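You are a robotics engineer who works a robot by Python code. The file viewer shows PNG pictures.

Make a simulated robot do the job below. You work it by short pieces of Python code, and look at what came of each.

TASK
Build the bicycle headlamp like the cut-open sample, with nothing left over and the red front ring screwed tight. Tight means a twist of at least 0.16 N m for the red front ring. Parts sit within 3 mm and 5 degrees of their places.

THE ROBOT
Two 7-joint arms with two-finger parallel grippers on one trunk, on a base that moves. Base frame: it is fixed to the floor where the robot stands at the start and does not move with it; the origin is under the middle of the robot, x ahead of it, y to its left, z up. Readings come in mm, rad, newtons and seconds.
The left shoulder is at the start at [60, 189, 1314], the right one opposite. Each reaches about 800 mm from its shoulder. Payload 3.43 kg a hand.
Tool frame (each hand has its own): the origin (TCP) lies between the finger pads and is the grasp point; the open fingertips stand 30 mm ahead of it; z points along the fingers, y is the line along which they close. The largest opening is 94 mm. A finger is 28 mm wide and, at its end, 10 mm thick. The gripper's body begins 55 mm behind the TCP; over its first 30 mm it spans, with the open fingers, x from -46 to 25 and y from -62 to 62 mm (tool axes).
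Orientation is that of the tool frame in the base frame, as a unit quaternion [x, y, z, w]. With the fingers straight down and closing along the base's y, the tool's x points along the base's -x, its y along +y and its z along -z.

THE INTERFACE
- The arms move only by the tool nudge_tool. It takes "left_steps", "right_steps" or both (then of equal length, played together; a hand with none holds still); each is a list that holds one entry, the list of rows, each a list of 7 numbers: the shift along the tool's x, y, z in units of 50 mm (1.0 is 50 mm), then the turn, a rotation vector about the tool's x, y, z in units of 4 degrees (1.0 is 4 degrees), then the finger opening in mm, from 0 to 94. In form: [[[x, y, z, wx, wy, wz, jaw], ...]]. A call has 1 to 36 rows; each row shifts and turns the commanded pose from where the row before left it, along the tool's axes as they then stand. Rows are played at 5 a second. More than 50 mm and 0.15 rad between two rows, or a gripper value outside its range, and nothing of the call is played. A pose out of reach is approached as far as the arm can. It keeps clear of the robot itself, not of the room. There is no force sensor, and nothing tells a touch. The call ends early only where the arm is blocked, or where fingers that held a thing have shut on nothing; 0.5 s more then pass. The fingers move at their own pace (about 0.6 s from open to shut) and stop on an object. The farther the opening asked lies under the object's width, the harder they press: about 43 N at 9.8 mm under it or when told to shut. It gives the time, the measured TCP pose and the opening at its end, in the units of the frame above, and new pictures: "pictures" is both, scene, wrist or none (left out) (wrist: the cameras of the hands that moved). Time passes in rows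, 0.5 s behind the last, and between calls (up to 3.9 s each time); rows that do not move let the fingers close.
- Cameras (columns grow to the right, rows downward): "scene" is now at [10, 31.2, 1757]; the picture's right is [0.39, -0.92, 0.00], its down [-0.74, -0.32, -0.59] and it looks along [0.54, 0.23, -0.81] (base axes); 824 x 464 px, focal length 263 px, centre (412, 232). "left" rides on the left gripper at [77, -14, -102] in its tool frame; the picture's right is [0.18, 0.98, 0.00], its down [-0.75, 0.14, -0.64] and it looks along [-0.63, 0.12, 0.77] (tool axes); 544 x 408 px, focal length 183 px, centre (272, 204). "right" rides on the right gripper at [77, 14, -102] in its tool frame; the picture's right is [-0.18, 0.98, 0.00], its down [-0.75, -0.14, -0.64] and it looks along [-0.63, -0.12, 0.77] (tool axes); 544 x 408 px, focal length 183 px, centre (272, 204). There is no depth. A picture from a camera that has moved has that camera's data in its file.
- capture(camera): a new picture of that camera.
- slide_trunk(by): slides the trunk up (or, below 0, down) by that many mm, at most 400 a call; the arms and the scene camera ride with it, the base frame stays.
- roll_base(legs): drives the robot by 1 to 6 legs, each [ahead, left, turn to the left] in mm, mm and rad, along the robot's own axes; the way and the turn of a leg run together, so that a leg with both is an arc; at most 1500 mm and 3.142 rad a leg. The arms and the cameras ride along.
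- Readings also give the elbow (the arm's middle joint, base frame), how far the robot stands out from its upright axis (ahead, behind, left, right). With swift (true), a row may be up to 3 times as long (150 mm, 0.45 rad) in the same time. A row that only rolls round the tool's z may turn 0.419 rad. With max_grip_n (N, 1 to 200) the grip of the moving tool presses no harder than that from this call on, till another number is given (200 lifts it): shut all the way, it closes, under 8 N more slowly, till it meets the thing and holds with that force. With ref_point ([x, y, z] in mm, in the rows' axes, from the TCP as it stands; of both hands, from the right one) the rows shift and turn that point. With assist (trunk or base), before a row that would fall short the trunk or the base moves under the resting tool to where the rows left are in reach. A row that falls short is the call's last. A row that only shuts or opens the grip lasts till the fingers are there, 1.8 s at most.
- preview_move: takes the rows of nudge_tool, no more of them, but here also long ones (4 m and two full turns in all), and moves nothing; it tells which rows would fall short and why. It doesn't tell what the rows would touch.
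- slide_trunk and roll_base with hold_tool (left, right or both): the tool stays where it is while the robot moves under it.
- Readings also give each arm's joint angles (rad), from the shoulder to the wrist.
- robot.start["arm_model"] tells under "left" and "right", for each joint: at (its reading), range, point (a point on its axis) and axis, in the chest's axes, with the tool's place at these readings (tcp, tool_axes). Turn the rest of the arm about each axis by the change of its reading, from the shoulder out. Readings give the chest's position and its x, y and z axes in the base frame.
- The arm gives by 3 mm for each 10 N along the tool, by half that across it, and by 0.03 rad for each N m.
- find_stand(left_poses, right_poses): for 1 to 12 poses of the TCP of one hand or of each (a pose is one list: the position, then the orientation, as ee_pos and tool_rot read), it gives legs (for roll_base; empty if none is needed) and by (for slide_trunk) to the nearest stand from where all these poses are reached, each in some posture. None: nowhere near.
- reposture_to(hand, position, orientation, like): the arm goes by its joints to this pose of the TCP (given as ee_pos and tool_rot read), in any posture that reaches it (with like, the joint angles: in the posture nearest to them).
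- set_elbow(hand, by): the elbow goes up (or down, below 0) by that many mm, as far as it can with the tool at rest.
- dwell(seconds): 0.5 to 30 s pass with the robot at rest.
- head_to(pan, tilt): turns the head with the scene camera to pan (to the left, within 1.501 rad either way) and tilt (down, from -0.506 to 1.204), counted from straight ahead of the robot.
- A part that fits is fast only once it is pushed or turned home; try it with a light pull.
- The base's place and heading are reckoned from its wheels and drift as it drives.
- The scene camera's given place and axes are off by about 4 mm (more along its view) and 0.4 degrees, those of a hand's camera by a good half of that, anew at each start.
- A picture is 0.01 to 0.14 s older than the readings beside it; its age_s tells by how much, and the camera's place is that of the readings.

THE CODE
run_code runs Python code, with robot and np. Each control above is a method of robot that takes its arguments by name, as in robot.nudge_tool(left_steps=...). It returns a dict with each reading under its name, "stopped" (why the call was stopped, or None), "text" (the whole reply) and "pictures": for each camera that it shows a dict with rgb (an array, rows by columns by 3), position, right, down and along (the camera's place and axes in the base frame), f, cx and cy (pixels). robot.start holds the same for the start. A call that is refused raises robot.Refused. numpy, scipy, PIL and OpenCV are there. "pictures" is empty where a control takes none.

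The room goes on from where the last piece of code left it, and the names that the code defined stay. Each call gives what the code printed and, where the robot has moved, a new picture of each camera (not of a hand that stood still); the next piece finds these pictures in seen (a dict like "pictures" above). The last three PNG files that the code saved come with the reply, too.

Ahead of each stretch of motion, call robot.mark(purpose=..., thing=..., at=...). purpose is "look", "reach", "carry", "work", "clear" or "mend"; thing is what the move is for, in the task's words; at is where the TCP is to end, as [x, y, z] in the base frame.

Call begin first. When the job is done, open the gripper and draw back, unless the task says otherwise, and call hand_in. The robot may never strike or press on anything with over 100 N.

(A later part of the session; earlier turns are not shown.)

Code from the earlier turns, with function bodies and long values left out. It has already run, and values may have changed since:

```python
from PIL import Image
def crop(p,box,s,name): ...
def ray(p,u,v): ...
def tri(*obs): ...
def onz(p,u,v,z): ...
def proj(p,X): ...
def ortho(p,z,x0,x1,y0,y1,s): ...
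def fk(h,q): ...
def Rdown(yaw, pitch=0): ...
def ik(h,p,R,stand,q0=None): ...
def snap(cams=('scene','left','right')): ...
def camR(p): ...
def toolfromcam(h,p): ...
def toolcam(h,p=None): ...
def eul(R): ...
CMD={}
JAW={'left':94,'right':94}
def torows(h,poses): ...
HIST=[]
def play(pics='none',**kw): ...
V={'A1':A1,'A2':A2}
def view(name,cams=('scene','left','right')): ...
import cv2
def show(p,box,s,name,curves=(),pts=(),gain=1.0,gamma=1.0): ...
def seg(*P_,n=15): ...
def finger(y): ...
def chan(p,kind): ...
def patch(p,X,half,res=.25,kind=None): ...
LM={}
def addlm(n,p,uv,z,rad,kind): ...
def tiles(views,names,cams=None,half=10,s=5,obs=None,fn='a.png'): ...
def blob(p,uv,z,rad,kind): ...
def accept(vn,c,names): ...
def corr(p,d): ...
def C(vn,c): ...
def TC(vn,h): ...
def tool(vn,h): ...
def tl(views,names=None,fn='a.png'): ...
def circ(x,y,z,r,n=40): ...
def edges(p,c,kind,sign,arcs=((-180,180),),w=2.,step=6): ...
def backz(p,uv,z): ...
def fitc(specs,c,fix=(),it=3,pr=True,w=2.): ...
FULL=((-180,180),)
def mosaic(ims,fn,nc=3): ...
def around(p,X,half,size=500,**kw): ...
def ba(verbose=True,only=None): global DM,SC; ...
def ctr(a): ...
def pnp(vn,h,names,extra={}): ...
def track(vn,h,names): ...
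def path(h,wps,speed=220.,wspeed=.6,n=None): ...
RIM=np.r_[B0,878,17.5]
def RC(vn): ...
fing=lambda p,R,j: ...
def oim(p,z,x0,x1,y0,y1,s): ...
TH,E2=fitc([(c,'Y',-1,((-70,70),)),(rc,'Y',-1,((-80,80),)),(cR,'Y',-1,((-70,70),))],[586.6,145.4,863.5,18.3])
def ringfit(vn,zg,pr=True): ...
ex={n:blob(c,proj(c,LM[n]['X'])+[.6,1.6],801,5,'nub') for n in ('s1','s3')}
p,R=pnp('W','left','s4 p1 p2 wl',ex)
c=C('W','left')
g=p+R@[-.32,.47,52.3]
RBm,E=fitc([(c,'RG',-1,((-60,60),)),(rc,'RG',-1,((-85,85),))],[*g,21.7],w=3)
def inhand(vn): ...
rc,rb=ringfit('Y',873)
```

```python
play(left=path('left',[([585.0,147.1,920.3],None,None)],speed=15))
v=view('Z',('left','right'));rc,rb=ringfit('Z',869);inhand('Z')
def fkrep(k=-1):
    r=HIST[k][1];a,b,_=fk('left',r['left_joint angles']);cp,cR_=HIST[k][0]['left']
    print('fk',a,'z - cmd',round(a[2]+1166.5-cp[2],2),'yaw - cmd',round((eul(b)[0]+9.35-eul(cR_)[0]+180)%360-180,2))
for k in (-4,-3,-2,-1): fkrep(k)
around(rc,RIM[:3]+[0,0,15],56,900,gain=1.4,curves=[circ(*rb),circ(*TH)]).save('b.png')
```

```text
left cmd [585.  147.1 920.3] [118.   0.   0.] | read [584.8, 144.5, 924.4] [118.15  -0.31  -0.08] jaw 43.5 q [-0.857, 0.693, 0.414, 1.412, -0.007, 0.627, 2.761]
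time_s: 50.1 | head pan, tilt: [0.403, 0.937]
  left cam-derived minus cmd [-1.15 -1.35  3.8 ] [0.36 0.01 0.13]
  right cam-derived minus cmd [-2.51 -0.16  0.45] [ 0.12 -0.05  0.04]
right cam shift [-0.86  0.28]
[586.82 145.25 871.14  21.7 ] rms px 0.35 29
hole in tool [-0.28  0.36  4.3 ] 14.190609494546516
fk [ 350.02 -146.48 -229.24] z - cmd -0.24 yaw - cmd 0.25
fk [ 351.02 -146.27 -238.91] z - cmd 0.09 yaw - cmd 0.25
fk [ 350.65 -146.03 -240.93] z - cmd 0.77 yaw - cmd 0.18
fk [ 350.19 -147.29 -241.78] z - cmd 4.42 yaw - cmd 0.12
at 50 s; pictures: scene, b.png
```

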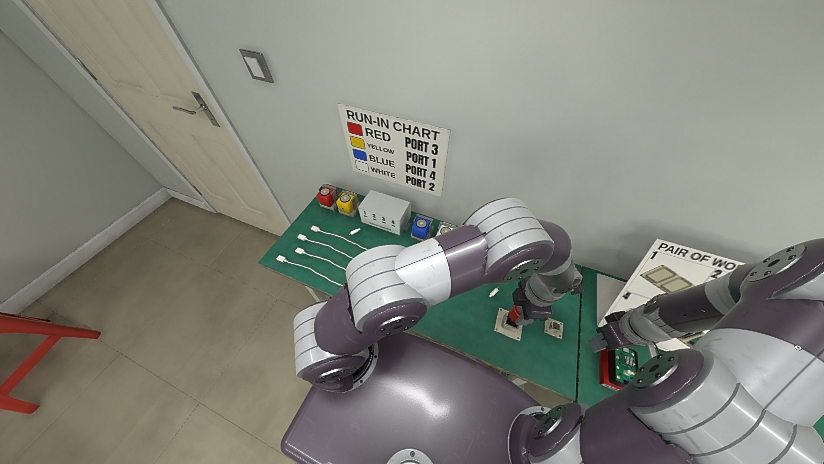

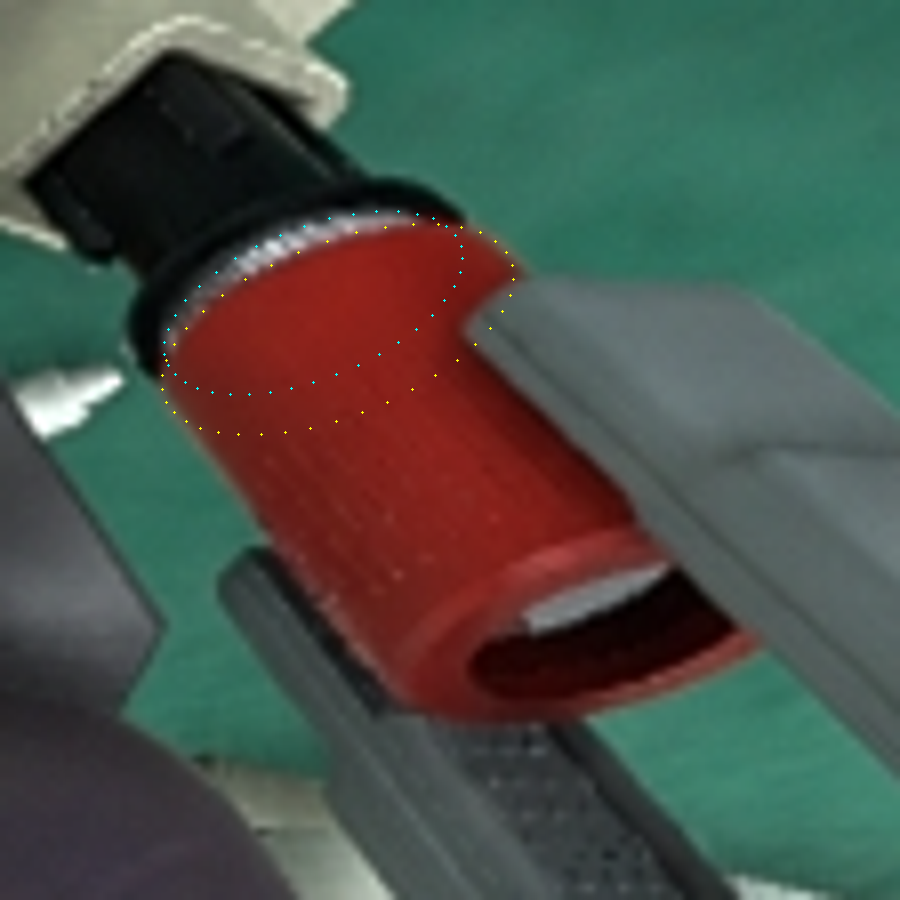

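```python
def screw(y0,y1,n,dz=0,e=(1.0,-.25,0),jaw=0):
    p0,R0=CMD['left'];c0=p0+R0@e;out=[]
    for k in range(1,n+1):
        R=Rdown(y0+(y1-y0)*k/n);out.append((c0-R@e+[0,0,dz*k/n],R,jaw))
    return out
try:
    play(left=screw(118,-42,9,dz=-.3));print('explicit ok')
except robot.Refused as ex_:
    print('refused',ex_)
    ps=screw(118,-42,9)
    try:
        r=robot.nudge_tool(left_steps=[[[0,0,0,0,0,160/9/4,0]]*9],ref_point=[1.0,-.25,0])
        CMD['left']=ps[-1][:2];HIST.append((dict(CMD),r));print(r['text'],r['stopped'],CMD['left'][0])
    except robot.Refused as ex_:
        print('refused',ex_);play(left=screw(118,-42,19,dz=-.3))
fkrep()
v=view('a',('left','right'));rc,rb=ringfit('a',870);inhand('a')
around(rc,RIM[:3]+[0,0,15],56,900,gain=1.4,curves=[circ(*rb),circ(*TH)]).save('b.png')
```

```text
left cmd [586.6  145.85 920.  ] [-42.   0.   0.] | read [585.5, 144.5, 924.3] [-41.73   0.     0.  ] jaw 43.4 q [-0.853, 0.691, 0.422, 1.403, 0.005, 0.623, -0.042]
time_s: 52.3 | head pan, tilt: [0.403, 0.937]
explicit ok
fk [ 351.84 -148.7  -241.97] z - cmd 4.53 yaw - cmd 0.31
  left cam-derived minus cmd [-1.   -1.42  3.53] [0.   0.06 0.25]
  right cam-derived minus cmd [-2.6  -0.63  0.47] [ 0.15 -0.06  0.04]
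right cam shift [-0.76  0.43]
[587.01 145.25 870.59  21.7 ] rms px 0.38 29
hole in tool [-0.36  0.29  4.3 ] 14.270731210972269
at 52 s; pictures: scene, left, b.png
```

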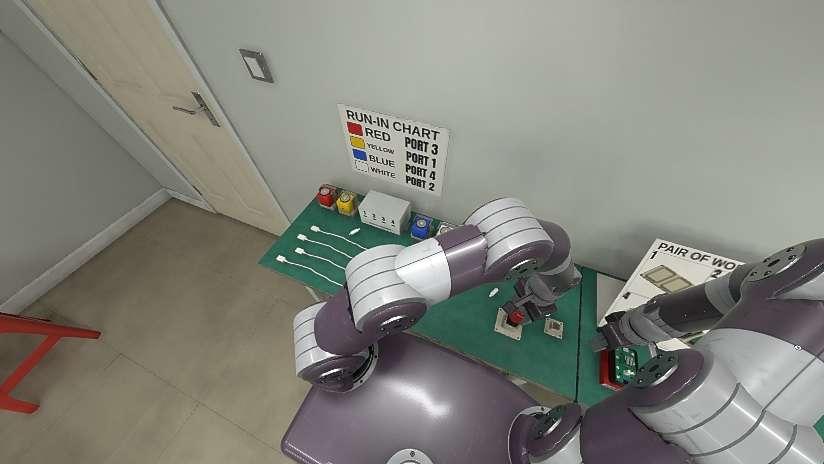

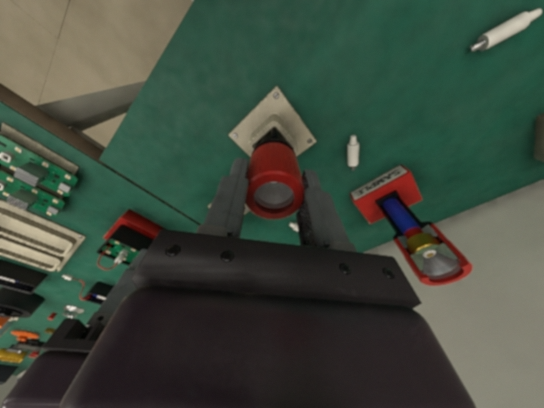

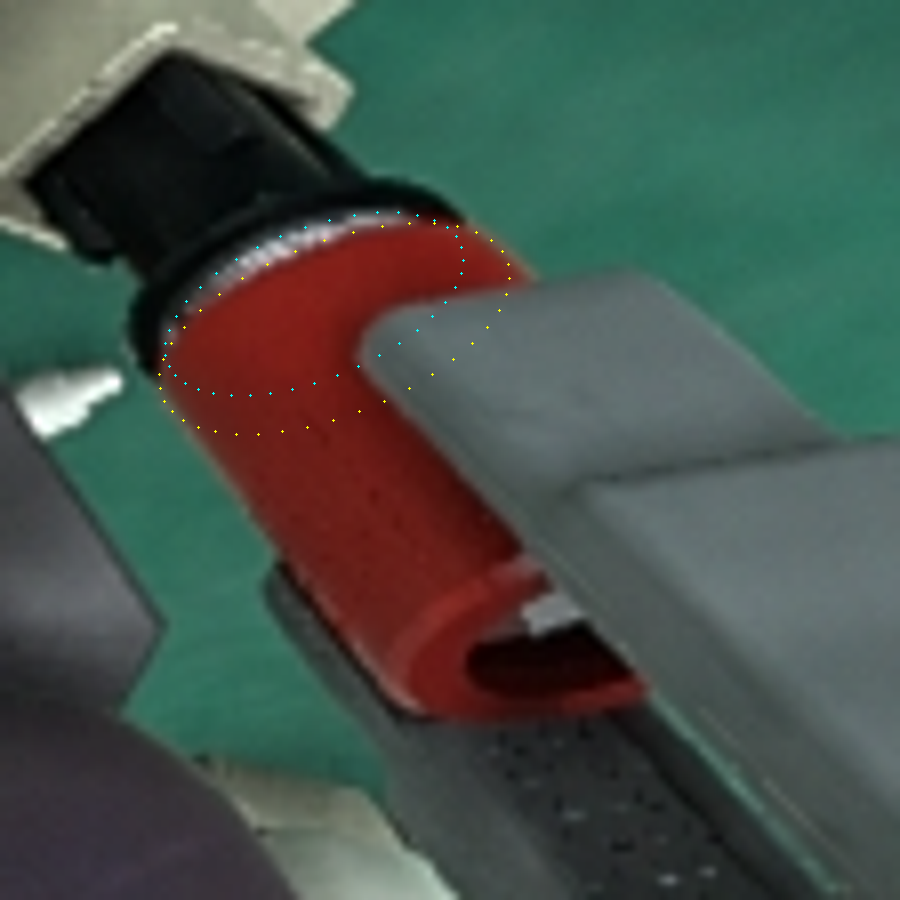

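```python
play(left=screw(-42,-202,9,dz=-.3));fkrep()
v=view('b',('left','right'));rc,rb=ringfit('b',870);inhand('b')
around(rc,RIM[:3]+[0,0,15],56,900,gain=1.4,curves=[circ(*rb),circ(*TH)]).save('b.png')
print(HIST[-1][1]['text'])
```

```text
left cmd [584.67 146.48 919.7 ] [158.   0.   0.] | read [584.4, 143.5, 923.0] [158.21   0.11  -0.02] jaw 43.4 q [-0.857, 0.681, 0.436, 1.403, -0.003, 0.618, -2.824]
time_s: 54.5 | head pan, tilt: [0.403, 0.937]
fk [ 350.03 -147.9  -242.34] z - cmd 4.46 yaw - cmd 0.31
  left cam-derived minus cmd [ 0.73 -1.93  3.39] [ 0.14 -0.11  0.29]
  right cam-derived minus cmd [-2.15 -0.35  0.43] [ 0.13 -0.03  0.04]
right cam shift [-0.52  0.21]
[586.74 145.25 869.72  21.7 ] rms px 0.39 29
hole in tool [-0.15  0.46  4.3 ] 14.175994337717178
time_s: 54.5
left_ee_pos: [584.4, 143.5, 923.0]
left_tool_rot: [0.982, -0.189, 0.001, 0.0]
left_gripper_width: 43.4
left_joint angles: [-0.857, 0.681, 0.436, 1.403, -0.003, 0.618, -2.824]
left_elbow: [439.7, 264.2, 1327.8]
right_ee_pos: [620.2, -57.7, 915.5]
right_tool_rot: [-0.358, 0.934, 0.0, 0.001]
right_gripper_width: 27.2
right_joint angles: [0.51, 0.501, 0.438, 1.916, 0.005, 0.284, -1.086]
right_elbow: [513.5, -19.6, 1371.5]
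left joints allow a turn about the tool's z of: [0.175, -5.76]
trunk travel left (down, up): [-739.0, 251.0]
robot x, y, heading: [210.1, 231.9, 0.165]
stands out: [451.0, 262.0, 280.0, 407.0]
chest position: [215.7, 230.7, 1167.6]
chest axes: [[0.9867, 0.1624, -0.0011], [-0.1624, 0.9867, 0.0013], [0.0013, -0.0011, 1.0]]
head pan, tilt: [0.403, 0.937]
at 55 s; pictures: scene, left, b.png
```

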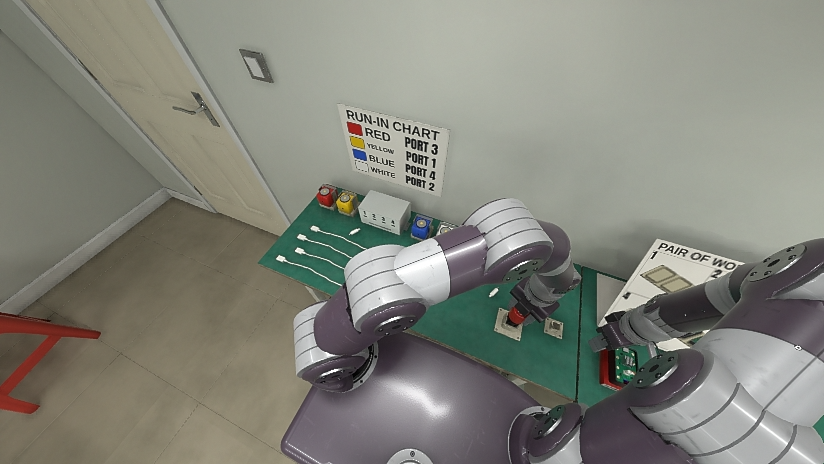

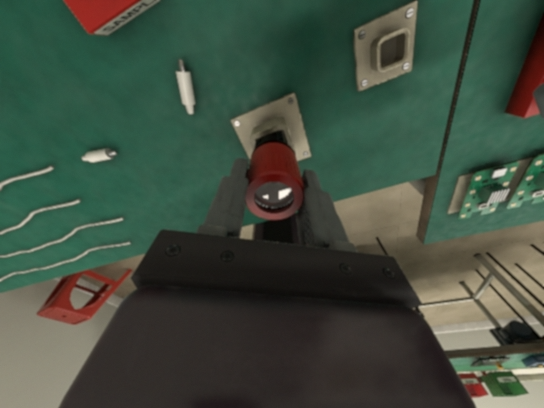

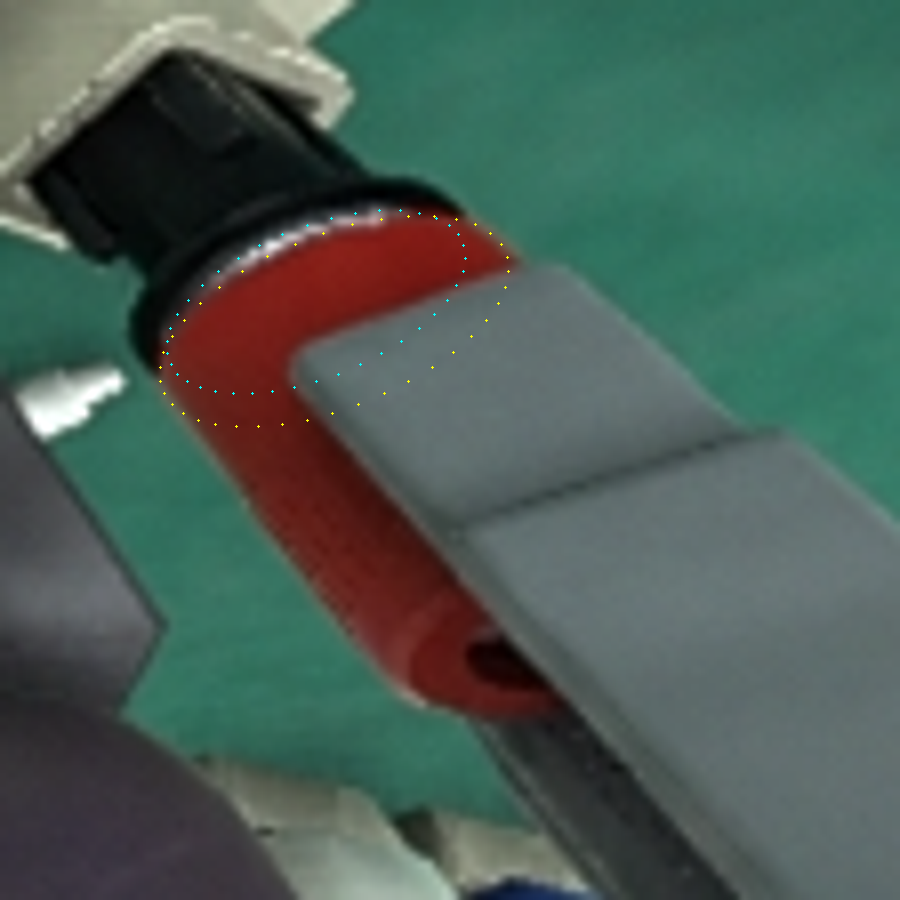

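```python
p0,R0=CMD['left'];AX=(p0+R0@[1.0,-.25,0])[:2];print(AX)
def rewind(z,y0=-202,y1=120):
    p0,R0=CMD['left'];q=np.r_[AX,z]
    out=[(np.r_[p0[:2],z],R0,56)]
    for k in range(1,15): out.append((q,Rdown(y0+(y1-y0)*k/14),56))
    return out[:1]+[(out[0][0],R0,56)]+out[1:]+[(q,Rdown(y1),0)]
def stroke(z,y0,y1,n,dz):
    return [(np.r_[AX,z+dz*k/n],Rdown(y0+(y1-y0)*k/n),0) for k in range(1,n+1)]
play(left=rewind(922.5)+stroke(922.5,120,-202,16,-2.2),max_grip_n=10);fkrep()
v=view('c',('left','right'));rc,rb=ringfit('c',868);inhand('c')
around(rc,RIM[:3]+[0,0,15],56,900,gain=1.4,curves=[circ(*rb),circ(*TH)]).save('b.png')
```

```text
[585.69 146.33]
left cmd [585.69 146.33 920.3 ] [158.   0.   0.] | read [585.0, 143.7, 920.3] [157.85  -0.16  -0.2 ] jaw 43.8 q [-0.855, 0.698, 0.431, 1.395, 0.0, 0.618, -2.838]
time_s: 63.0 | head pan, tilt: [0.403, 0.937]
fk [ 351.03 -148.23 -246.69] z - cmd -0.49 yaw - cmd -0.24
  left cam-derived minus cmd [-0.07  0.05  0.69] [ 0.17  0.18 -0.23]
  right cam-derived minus cmd [-2.14 -0.35  0.44] [ 0.13 -0.04  0.04]
right cam shift [-0.57  0.28]
[586.58 145.25 868.31  21.7 ] rms px 0.5 29
hole in tool [-1.64  0.62  4.3 ] 14.33098729614794
at 63 s; pictures: scene, b.png
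```

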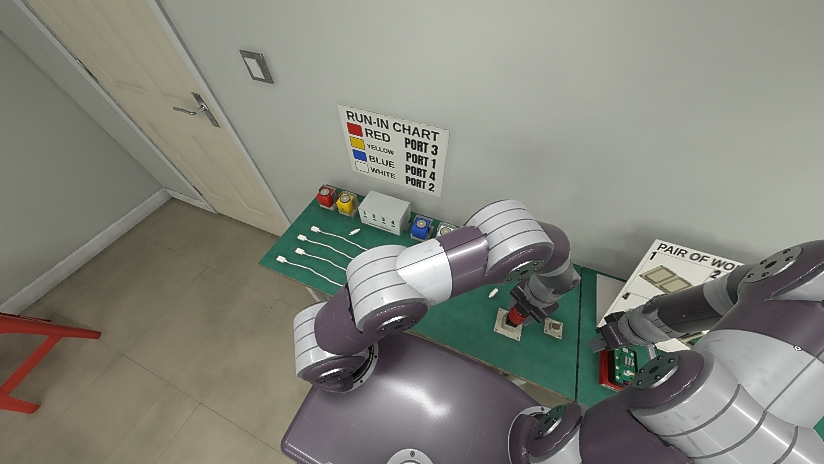

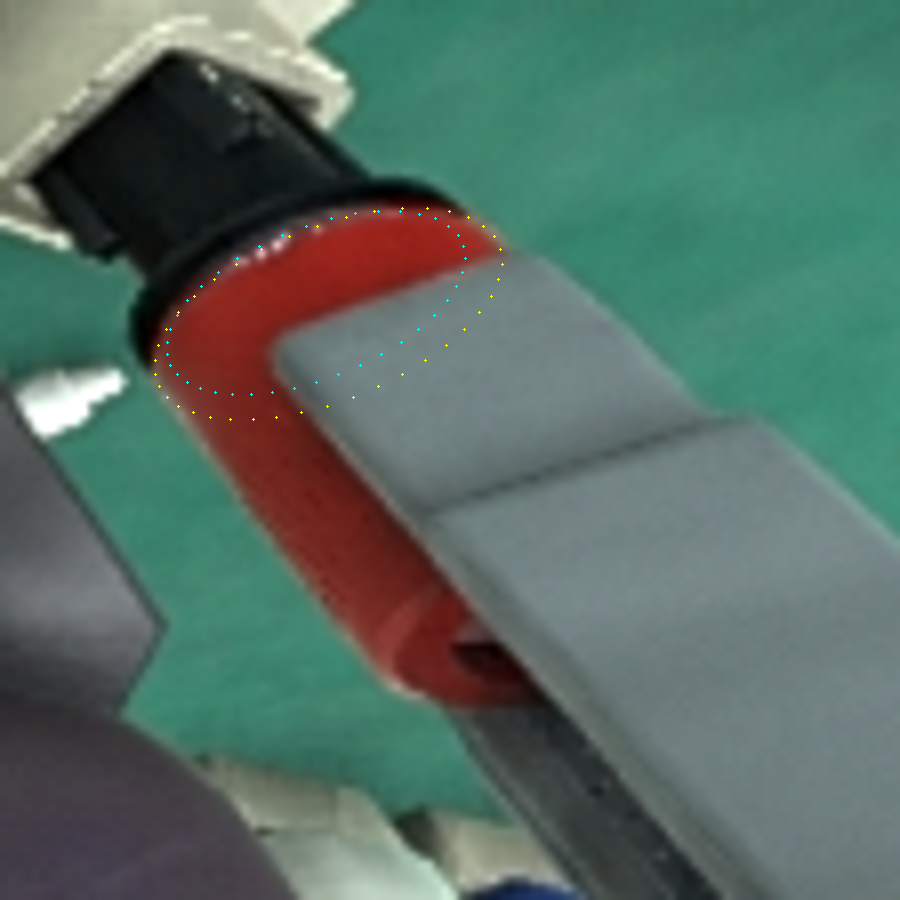

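```python
def lag():
    r=HIST[-1][1];a,b,_=fk('left',r['left_joint angles']);return (eul(b)[0]+9.35-eul(CMD['left'][1])[0]+180)%360-180
play(left=rewind(920.5)+stroke(920.5,120,-41,8,-1.0));fkrep()
v=view('d',('left','right'));rc,rb=ringfit('d',867.5);inhand('d')
if lag()<.5:
    play(left=stroke(919.5,-41,-202,8,-.8));fkrep()
    v=view('e',('left','right'));rc,rb=ringfit('e',867);inhand('e')
around(rc,RIM[:3]+[0,0,15],56,900,gain=1.4,curves=[circ(*TH)]).save('b.png')
```

```text
left cmd [585.69 146.33 919.5 ] [-41.   0.   0.] | read [586.4, 144.7, 920.7] [-40.97   0.24  -0.33] jaw 43.2 q [-0.852, 0.686, 0.459, 1.379, 0.009, 0.62, -0.035]
time_s: 70.0 | head pan, tilt: [0.403, 0.937]
fk [ 350.46 -147.16 -248.01] z - cmd -1.01 yaw - cmd -0.05
  left cam-derived minus cmd [-0.55 -1.77 -0.26] [-0.1   0.37 -0.05]
  right cam-derived minus cmd [-2.05 -0.62  0.24] [ 0.14 -0.03  0.04]
right cam shift [-0.41  0.29]
[586.6  145.25 867.87  21.7 ] rms px 0.35 29
hole in tool [-1.86  0.4   4.3 ] 14.151679501076192
left cmd [585.69 146.33 918.7 ] [158.   0.   0.] | read [586.3, 144.7, 919.4] [157.85  -0.36  -0.05] jaw 43.1 q [-0.855, 0.688, 0.464, 1.37, 0.003, 0.623, -2.84]
time_s: 72.0 | head pan, tilt: [0.403, 0.937]
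fk [ 350.34 -147.99 -248.96] z - cmd -1.16 yaw - cmd -0.22
  left cam-derived minus cmd [ 0.13 -1.27  0.54] [ 0.15  0.3  -0.24]
  right cam-derived minus cmd [-2.23 -0.44  0.45] [ 0.14 -0.04  0.04]
right cam shift [-0.56  0.34]
[586.36 145.25 866.66  21.7 ] rms px 0.43 29
hole in tool [-1.57  0.54  4.31] 14.106758707033967
at 72 s; pictures: scene, b.png
```

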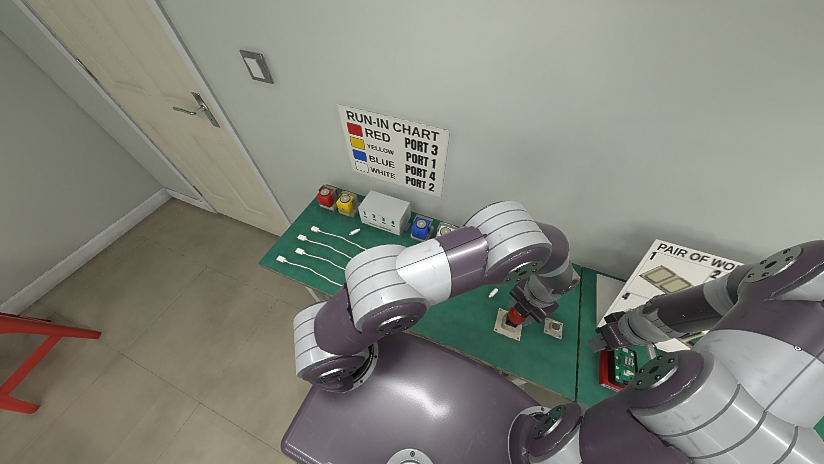

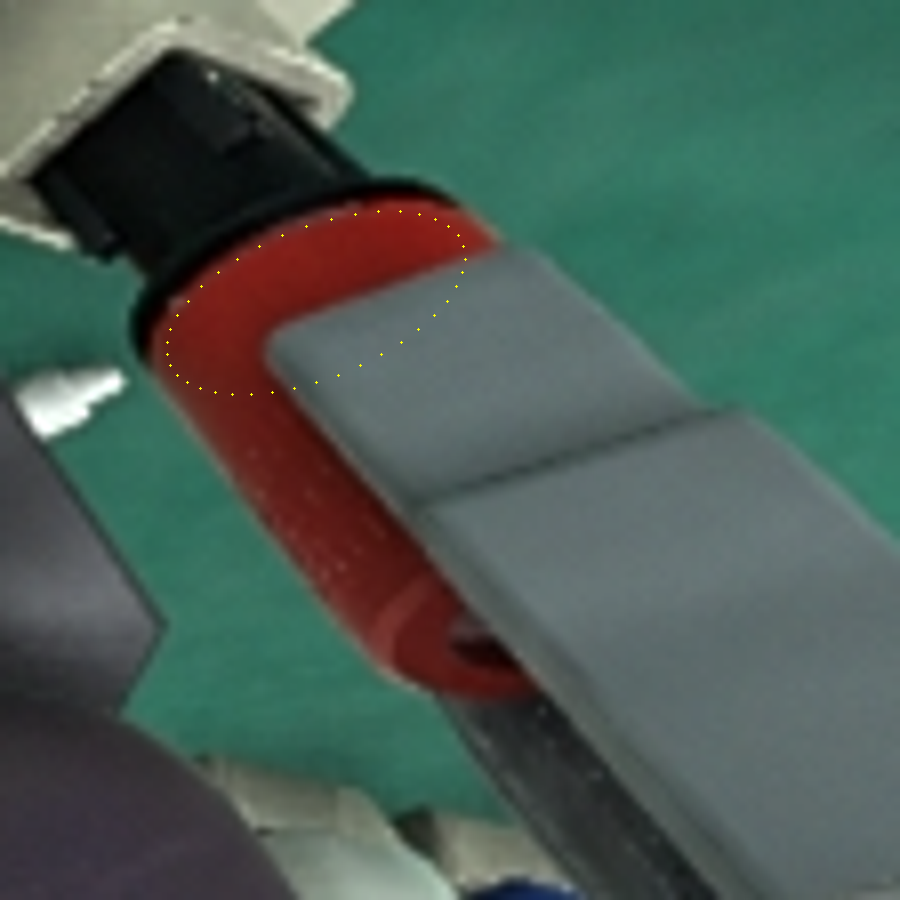

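```python
ys=[120,39.5,-41,-121.5,-202];z=919
for i in range(4):
    pre=rewind(z) if i==0 else []
    play(left=pre+stroke(z,ys[i],ys[i+1],4,-.4));z-=.4;fkrep();ycur=ys[i+1]
    vn='f%d'%i;v=view(vn,('left','right'));rc,rb=ringfit(vn,866);inhand(vn)
    if lag()>.3 or HIST[-1][1]['stopped']: break
around(rc,RIM[:3]+[0,0,15],56,900,gain=1.4,curves=[circ(*TH)]).save('b.png')
```

```text
left cmd [585.69 146.33 918.6 ] [39.5  0.   0. ] | read [586.4, 144.9, 919.7] [39.41 -0.11 -0.04] jaw 43.3 q [-0.855, 0.674, 0.482, 1.367, -0.002, 0.616, 1.381]
time_s: 78.2 | head pan, tilt: [0.403, 0.937]
fk [ 350.53 -147.17 -248.38] z - cmd -0.48 yaw - cmd -0.1
  left cam-derived minus cmd [ 1.03 -1.32  1.9 ] [-0.02 -0.02 -0.11]
  right cam-derived minus cmd [-2.23 -0.44  0.45] [ 0.14 -0.04  0.04]
right cam shift [-0.51  0.3 ]
[586.6  145.25 866.39  21.7 ] rms px 0.42 29
hole in tool [-0.81  0.17  4.3 ] 13.50199072425026
left cmd [585.69 146.33 918.2 ] [-41.   0.   0.] | read [586.3, 144.7, 919.4] [-40.96   0.15   0.07] jaw 43.2 q [-0.855, 0.675, 0.482, 1.363, 0.0, 0.618, -0.023]
time_s: 79.5 | head pan, tilt: [0.403, 0.937]
fk [ 350.97 -148.14 -248.08] z - cmd 0.22 yaw - cmd 0.05
  left cam-derived minus cmd [-0.26 -2.04  1.71] [-0.01  0.    0.01]
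  right cam-derived minus cmd [-2.32 -0.63  0.36] [ 0.14 -0.05  0.04]
right cam shift [-0.59  0.4 ]
[586.64 145.25 865.45  21.7 ] rms px 0.31 29
hole in tool [-1.27  0.33  4.3 ] 14.040688356494849
left cmd [585.69 146.33 917.8 ] [-121.5    0.     0. ] | read [586.5, 145.0, 919.1] [-121.59   -0.3    -0.17] jaw 43.2 q [-0.852, 0.679, 0.482, 1.36, 0.01, 0.621, -1.442]
time_s: 80.7 | head pan, tilt: [0.403, 0.937]
fk [ 350.73 -147.74 -249.3 ] z - cmd -0.6 yaw - cmd -0.12
  left cam-derived minus cmd [-0.58 -1.5   2.22] [-0.16  0.24 -0.18]
  right cam-derived minus cmd [-2.13 -0.44  0.35] [ 0.14 -0.04  0.04]
right cam shift [-0.5   0.27]
[586.67 145.25 865.42  21.7 ] rms px 0.3 29
hole in tool [-1.43  0.49  4.3 ] 14.07804066266935
left cmd [585.69 146.33 917.4 ] [158.   0.   0.] | read [586.8, 143.7, 917.7] [157.99  -0.47  -0.02] jaw 43.2 q [-0.853, 0.681, 0.482, 1.356, 0.003, 0.628, -2.838]
time_s: 81.9 | head pan, tilt: [0.403, 0.937]
fk [ 350.8  -147.16 -249.45] z - cmd -0.35 yaw - cmd 0.01
  left cam-derived minus cmd [ 0.96 -1.7   0.73] [0.15 0.36 0.  ]
  right cam-derived minus cmd [-0.68 -2.02  0.92] [ 0.16 -0.    0.02]
right cam shift [-0.32  0.23]
[586.72 145.25 865.07  21.7 ] rms px 0.25 29
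hole in tool [-1.08  0.49  4.3 ] 14.078129405008724
at 82 s; pictures: scene, b.png
```

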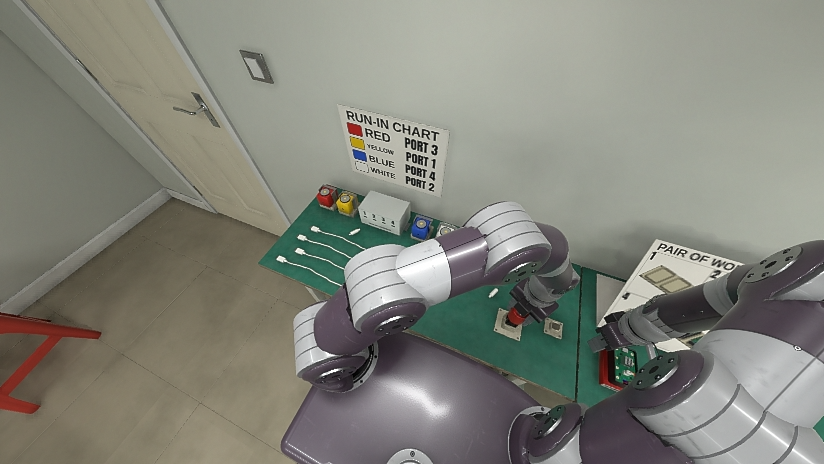

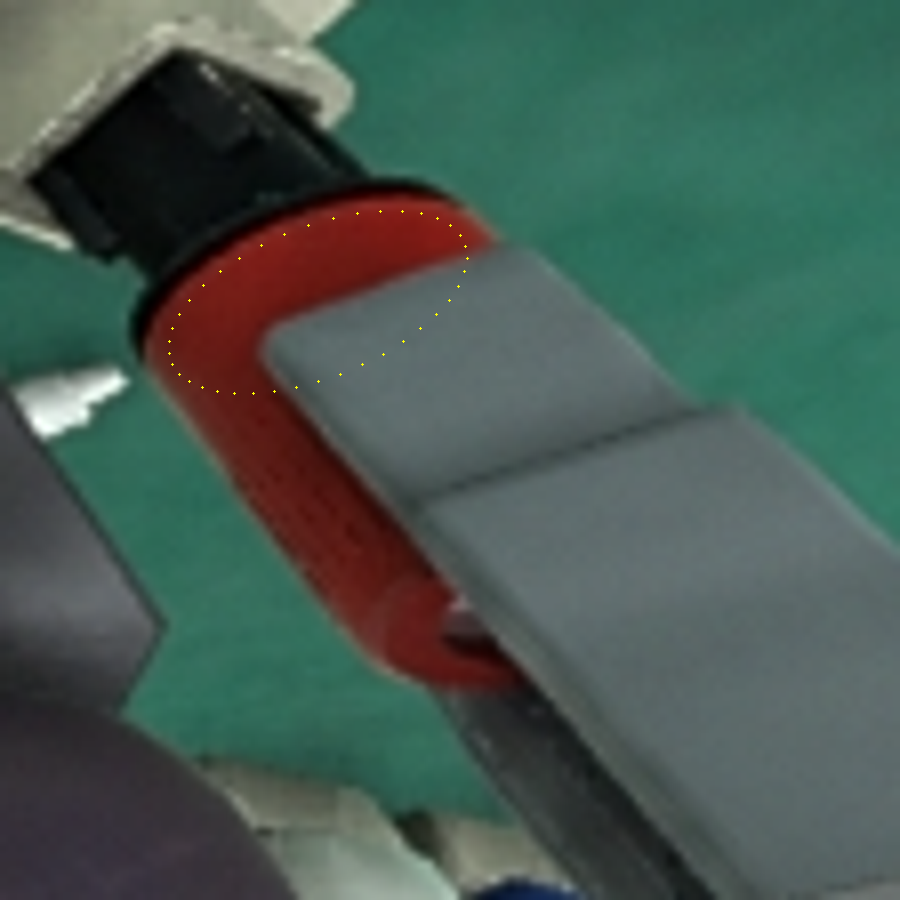

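```python
z=917.6
play(left=rewind(z)+stroke(z,120,39.5,5,-.4));z-=.4;fkrep();ycur=39.5
vn='g0';v=view(vn,('left','right'));rc,rb=ringfit(vn,865);inhand(vn)
mosaic([around(RC(k),RIM[:3]+[0,0,10],50,750,gain=1.8) for k in ('f0','g0')],'b.png')
mosaic([show(V[k]['left'],(235,110,315,230),8,None,gain=1.8) for k in ('f0','g0')],'c.png')
```

```text
left cmd [585.69 146.33 917.2 ] [39.5  0.   0. ] | read [586.3, 143.9, 917.4] [39.52  0.03  0.25] jaw 43.6 q [-0.855, 0.675, 0.492, 1.351, 0.002, 0.625, 1.379]
time_s: 88.1 | head pan, tilt: [0.403, 0.937]
fk [ 350.6  -147.97 -249.31] z - cmd -0.01 yaw - cmd -0.03
  left cam-derived minus cmd [ 0.15 -2.55  1.61] [ 0.06  0.18 -0.07]
  right cam-derived minus cmd [-0.95 -1.93  1.04] [ 0.16 -0.02  0.01]
right cam shift [-0.51  0.31]
[586.72 145.25 864.73  21.7 ] rms px 0.38 29
hole in tool [-0.73 -0.07  4.3 ] 13.404206052951745
right cam shift [-0.51  0.3 ]
right cam shift [-0.51  0.31]
at 88 s; pictures: scene, left, b.png, c.png
```

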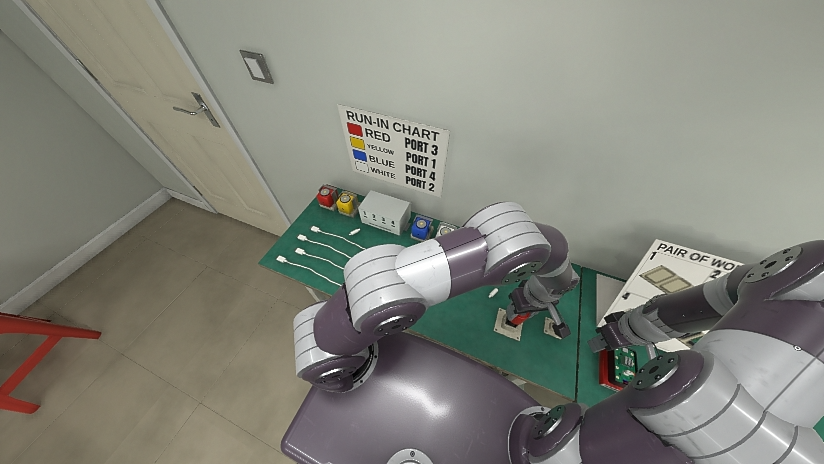

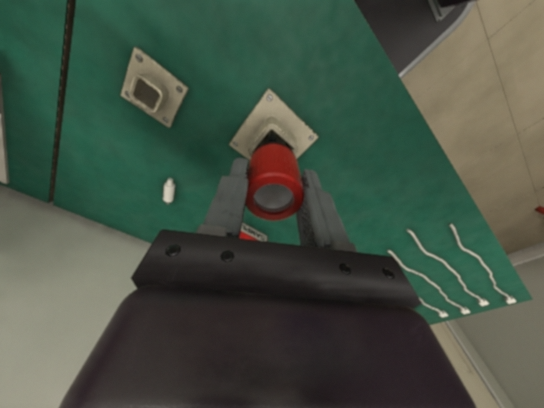

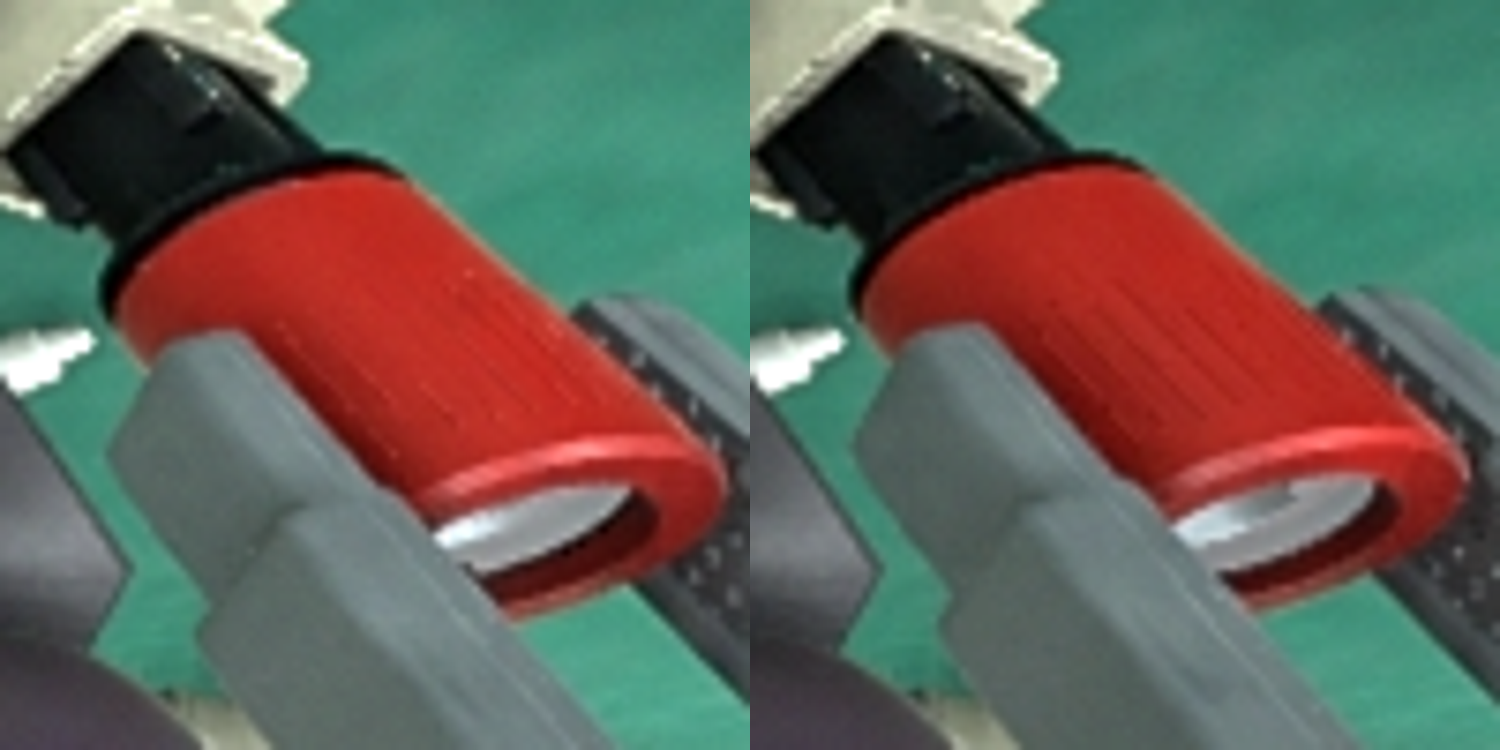

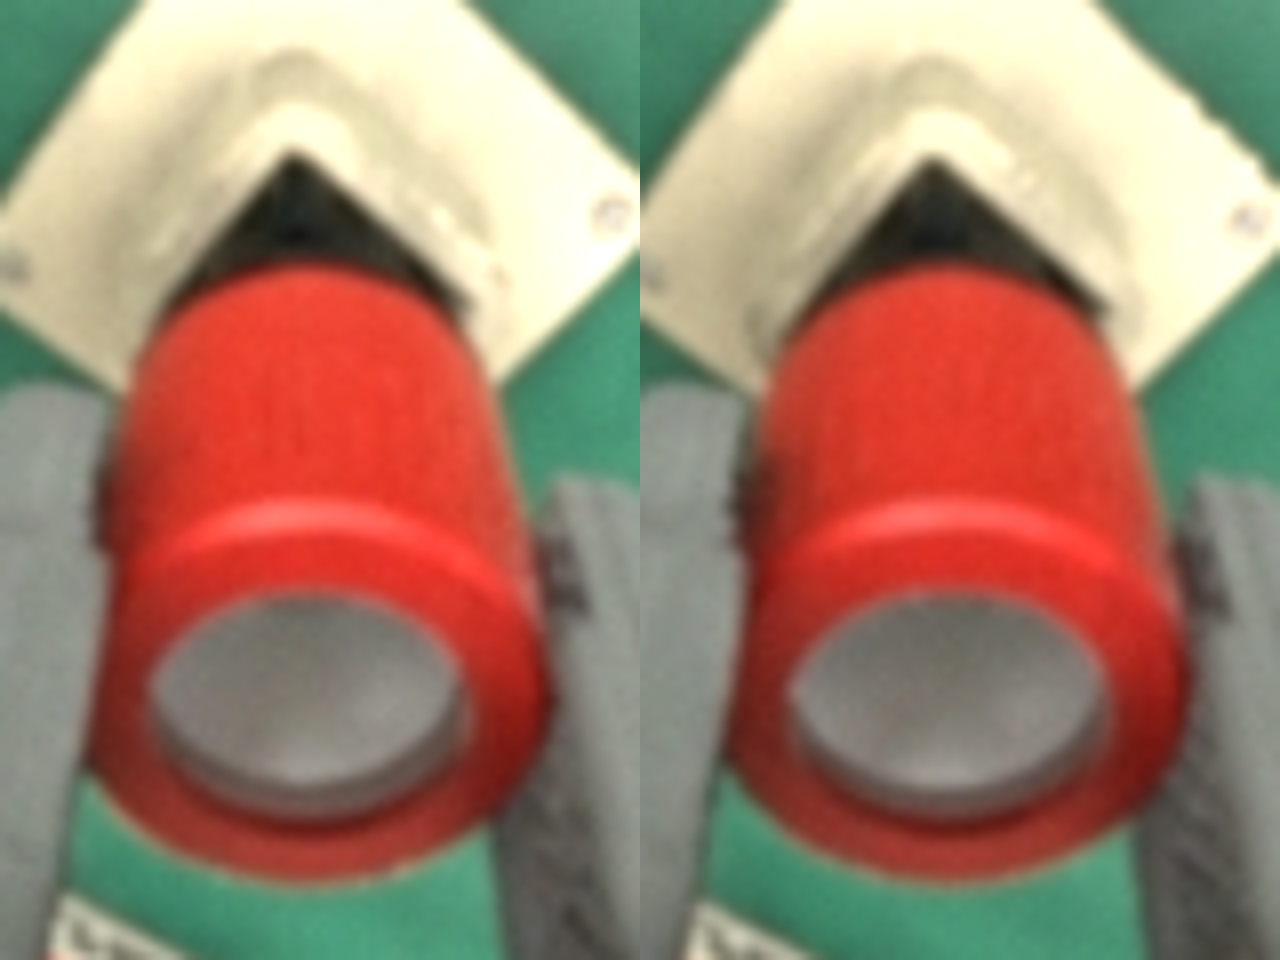

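```python
for i in (1,2):
    play(left=stroke(z,ys[i],ys[i+1],5,-.35));z-=.35;fkrep();ycur=ys[i+1]
    vn='g%d'%i;v=view(vn,('left','right'));rc,rb=ringfit(vn,864.5);inhand(vn)
    if lag()>.3 or HIST[-1][1]['stopped']: break
mosaic([around(RC(k),RIM[:3]+[0,0,10],50,750,gain=1.8) for k in ('g%d'%(i-1),vn)],'b.png')
```

```text
left cmd [585.69 146.33 916.85] [-41.   0.   0.] | read [583.9, 145.3, 918.4] [-40.75   0.04   0.11] jaw 44.0 q [-0.855, 0.672, 0.496, 1.354, -0.002, 0.618, -0.019]
time_s: 89.8 | head pan, tilt: [0.403, 0.937]
fk [ 350.6  -147.35 -249.91] z - cmd -0.26 yaw - cmd 0.18
  left cam-derived minus cmd [-0.57 -2.63  1.95] [ 0.14 -0.    0.13]
  right cam-derived minus cmd [-0.95 -1.92  1.04] [ 0.17 -0.02  0.01]
right cam shift [-0.57  0.33]
[586.43 145.25 864.26  21.7 ] rms px 0.29 29
hole in tool [-1.78  0.25  4.3 ] 13.998958831615363
left cmd [585.69 146.33 916.5 ] [-121.5    0.     0. ] | read [586.4, 145.0, 917.7] [-121.18    0.23   -0.4 ] jaw 43.1 q [-0.855, 0.679, 0.492, 1.349, -0.005, 0.627, -1.419]
time_s: 91.1 | head pan, tilt: [0.403, 0.937]
fk [ 350.74 -147.04 -250.71] z - cmd -0.71 yaw - cmd 0.33
  left cam-derived minus cmd [ 0.51 -2.12  1.1 ] [0.41 0.26 0.31]
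  right cam-derived minus cmd [-0.86 -1.93  1.13] [ 0.16 -0.02  0.01]
right cam shift [-0.46  0.25]
[586.6  145.25 864.39  21.7 ] rms px 0.29 29
hole in tool [-2.    0.42  4.29] 14.0819147462589
right cam shift [-0.57  0.33]
right cam shift [-0.46  0.25]
at 91 s; pictures: scene, left, b.png
```

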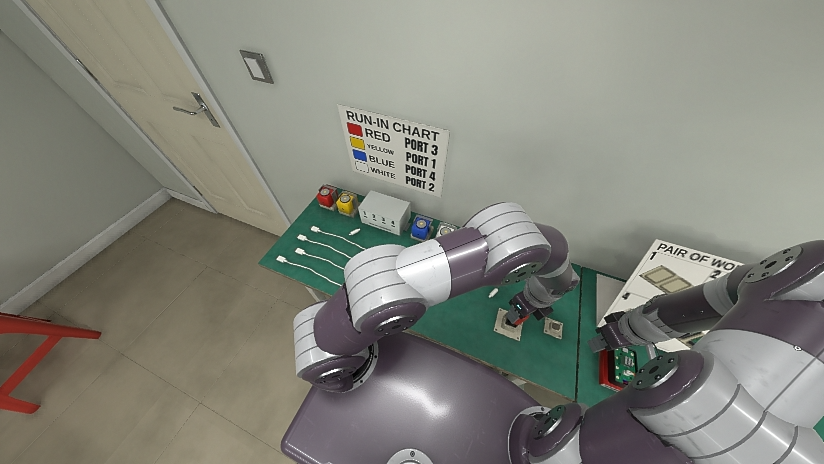

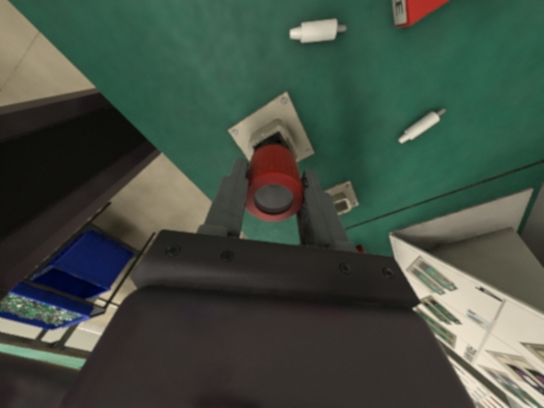

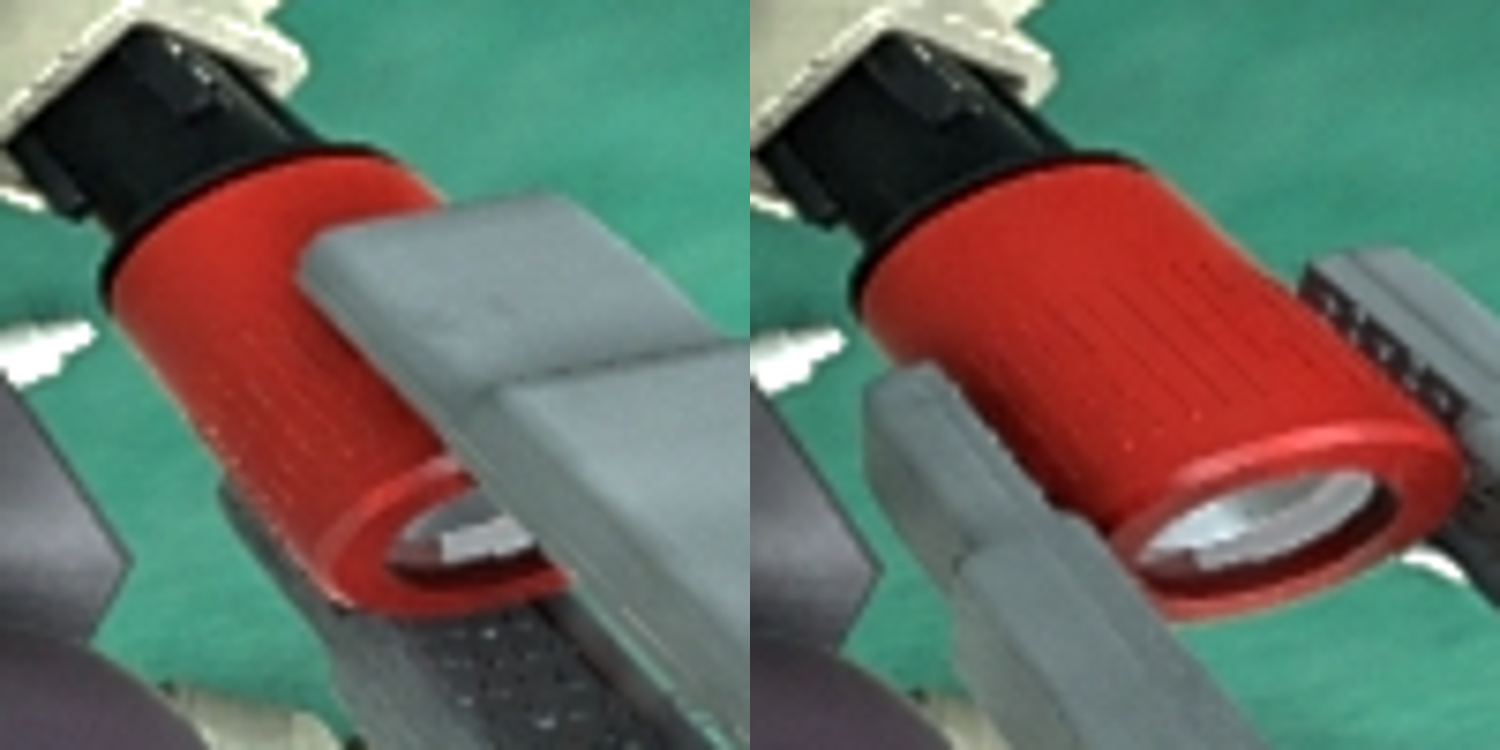

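```python
def avg(n=6): return np.mean([robot.capture(camera='right')['pictures']['right']['rgb'].astype(np.float32) for _ in range(n)],0)
before=avg();rcb=RC('g2')
play(left=[(*CMD['left'],0)]+stroke(z,-121.5,-146.5,3,0),max_grip_n=18);fkrep();ycur=-146.5
v=view('h',('left','right'));rc,rb=ringfit('h',864.3);inhand('h');after=avg()
def unroll(rc,img):
    a=np.radians(np.arange(-170,-25,.15));zz=np.arange(912,864,-.12);A,Z=np.meshgrid(a,zz)
    uv=proj(rc,np.stack([586.6+22.2*np.cos(A),145.25+22.2*np.sin(A),Z],-1)).astype(np.float32)
    g=cv2.remap(img.mean(2),uv[...,0]-.5,uv[...,1]-.5,cv2.INTER_CUBIC);return Image.fromarray(np.clip(128+(g-cv2.GaussianBlur(g,(0,0),20))*18,0,255).astype(np.uint8)).convert('RGB')
mosaic([unroll(rcb,before),unroll(rc,after)],'c.png',1)
```

```text
right cam shift [-0.46  0.25]
left cmd [585.69 146.33 916.5 ] [-146.5    0.     0. ] | read [586.4, 144.9, 917.2] [-145.81    0.21   -0.29] jaw 43.8 q [-0.857, 0.677, 0.494, 1.351, -0.007, 0.621, -1.845]
time_s: 92.2 | head pan, tilt: [0.403, 0.937]
fk [ 350.34 -147.58 -250.89] z - cmd -0.89 yaw - cmd 0.71
  left cam-derived minus cmd [ 0.61 -1.19  1.74] [0.29 0.02 0.64]
  right cam-derived minus cmd [-0.68 -1.83  1.02] [ 0.16 -0.    0.02]
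right cam shift [-0.4   0.18]
[586.42 145.25 864.36  21.7 ] rms px 0.26 29
hole in tool [-2.53  0.56  4.29] 14.279889863597772
at 92 s; pictures: scene, left, c.png
```

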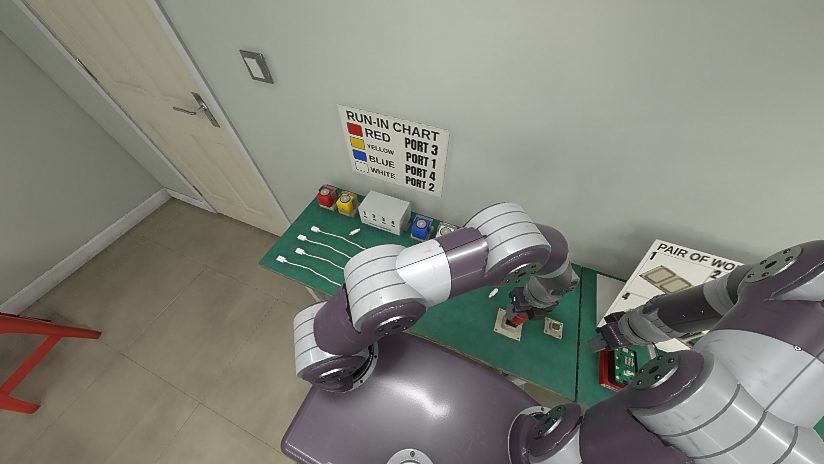

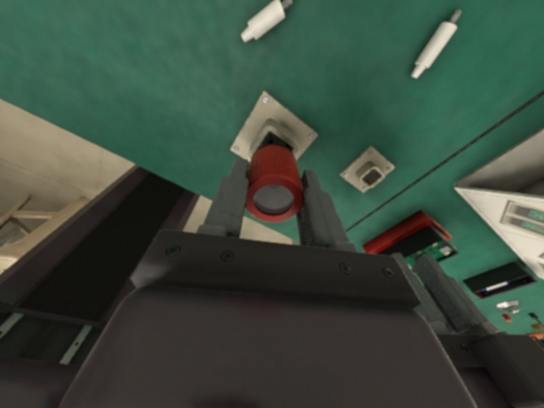

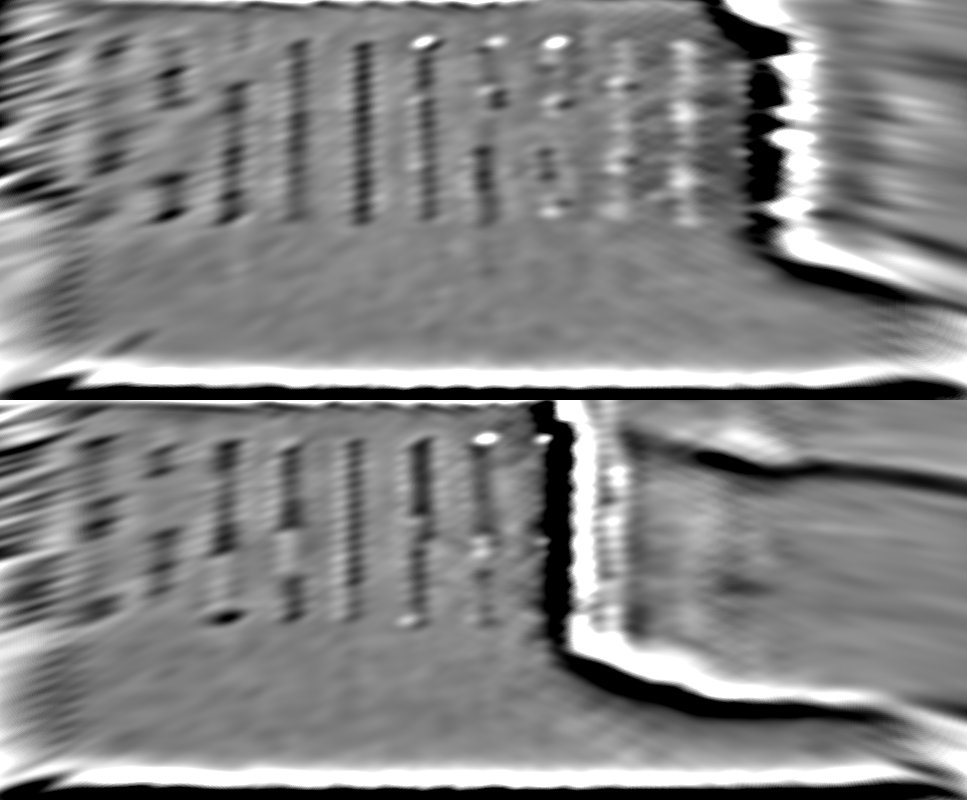

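```python
robot.mark(purpose="clear",thing="red front ring",at=[560,235,1010])
JAW['left']=64
play(left=[(*CMD['left'],64)]+path('left',[([585.5,147,965],None,70),([560,235,1010],None,80)],speed=170))
v=view('end');rc,rb=ringfit('end',864.3);c=C('end','left')
top,E=fitc([(rc,'RG',-1,((110,250),))],[586.6,145.25,911.5,21.7],fix='yr',w=3)
mosaic([around(rc,RIM[:3]+[0,0,0],60,750,gain=1.5),around(c,RIM[:3]+[0,0,15],32,750,gain=1.4)],'a.png')
mosaic([show(V[k]['scene'],(340,195,600,350),3,None) for k in ('B','end')],'b.png')
```

```text
left cmd [ 560.  235. 1010.] [-146.5    0.     0. ] | read [559.8, 232.7, 1009.9] [-146.39    0.      0.  ] jaw 78.3 q [-0.719, 0.265, 0.529, 1.693, -0.003, 0.649, -1.997]
time_s: 94.3 | head pan, tilt: [0.403, 0.937]
  left cam-derived minus cmd [-0.01 -2.2  -0.87] [ 0.05 -0.23  0.16]
  right cam-derived minus cmd [-0.51 -2.    0.81] [0.18 0.02 0.01]
right cam shift [-0.27  0.19]
[586.19 145.25 864.38  21.7 ] rms px 0.29 29
[586.3  145.25 913.02  21.7 ] rms px 0.45 24
at 94 s; pictures: scene, left, a.png, b.png
```

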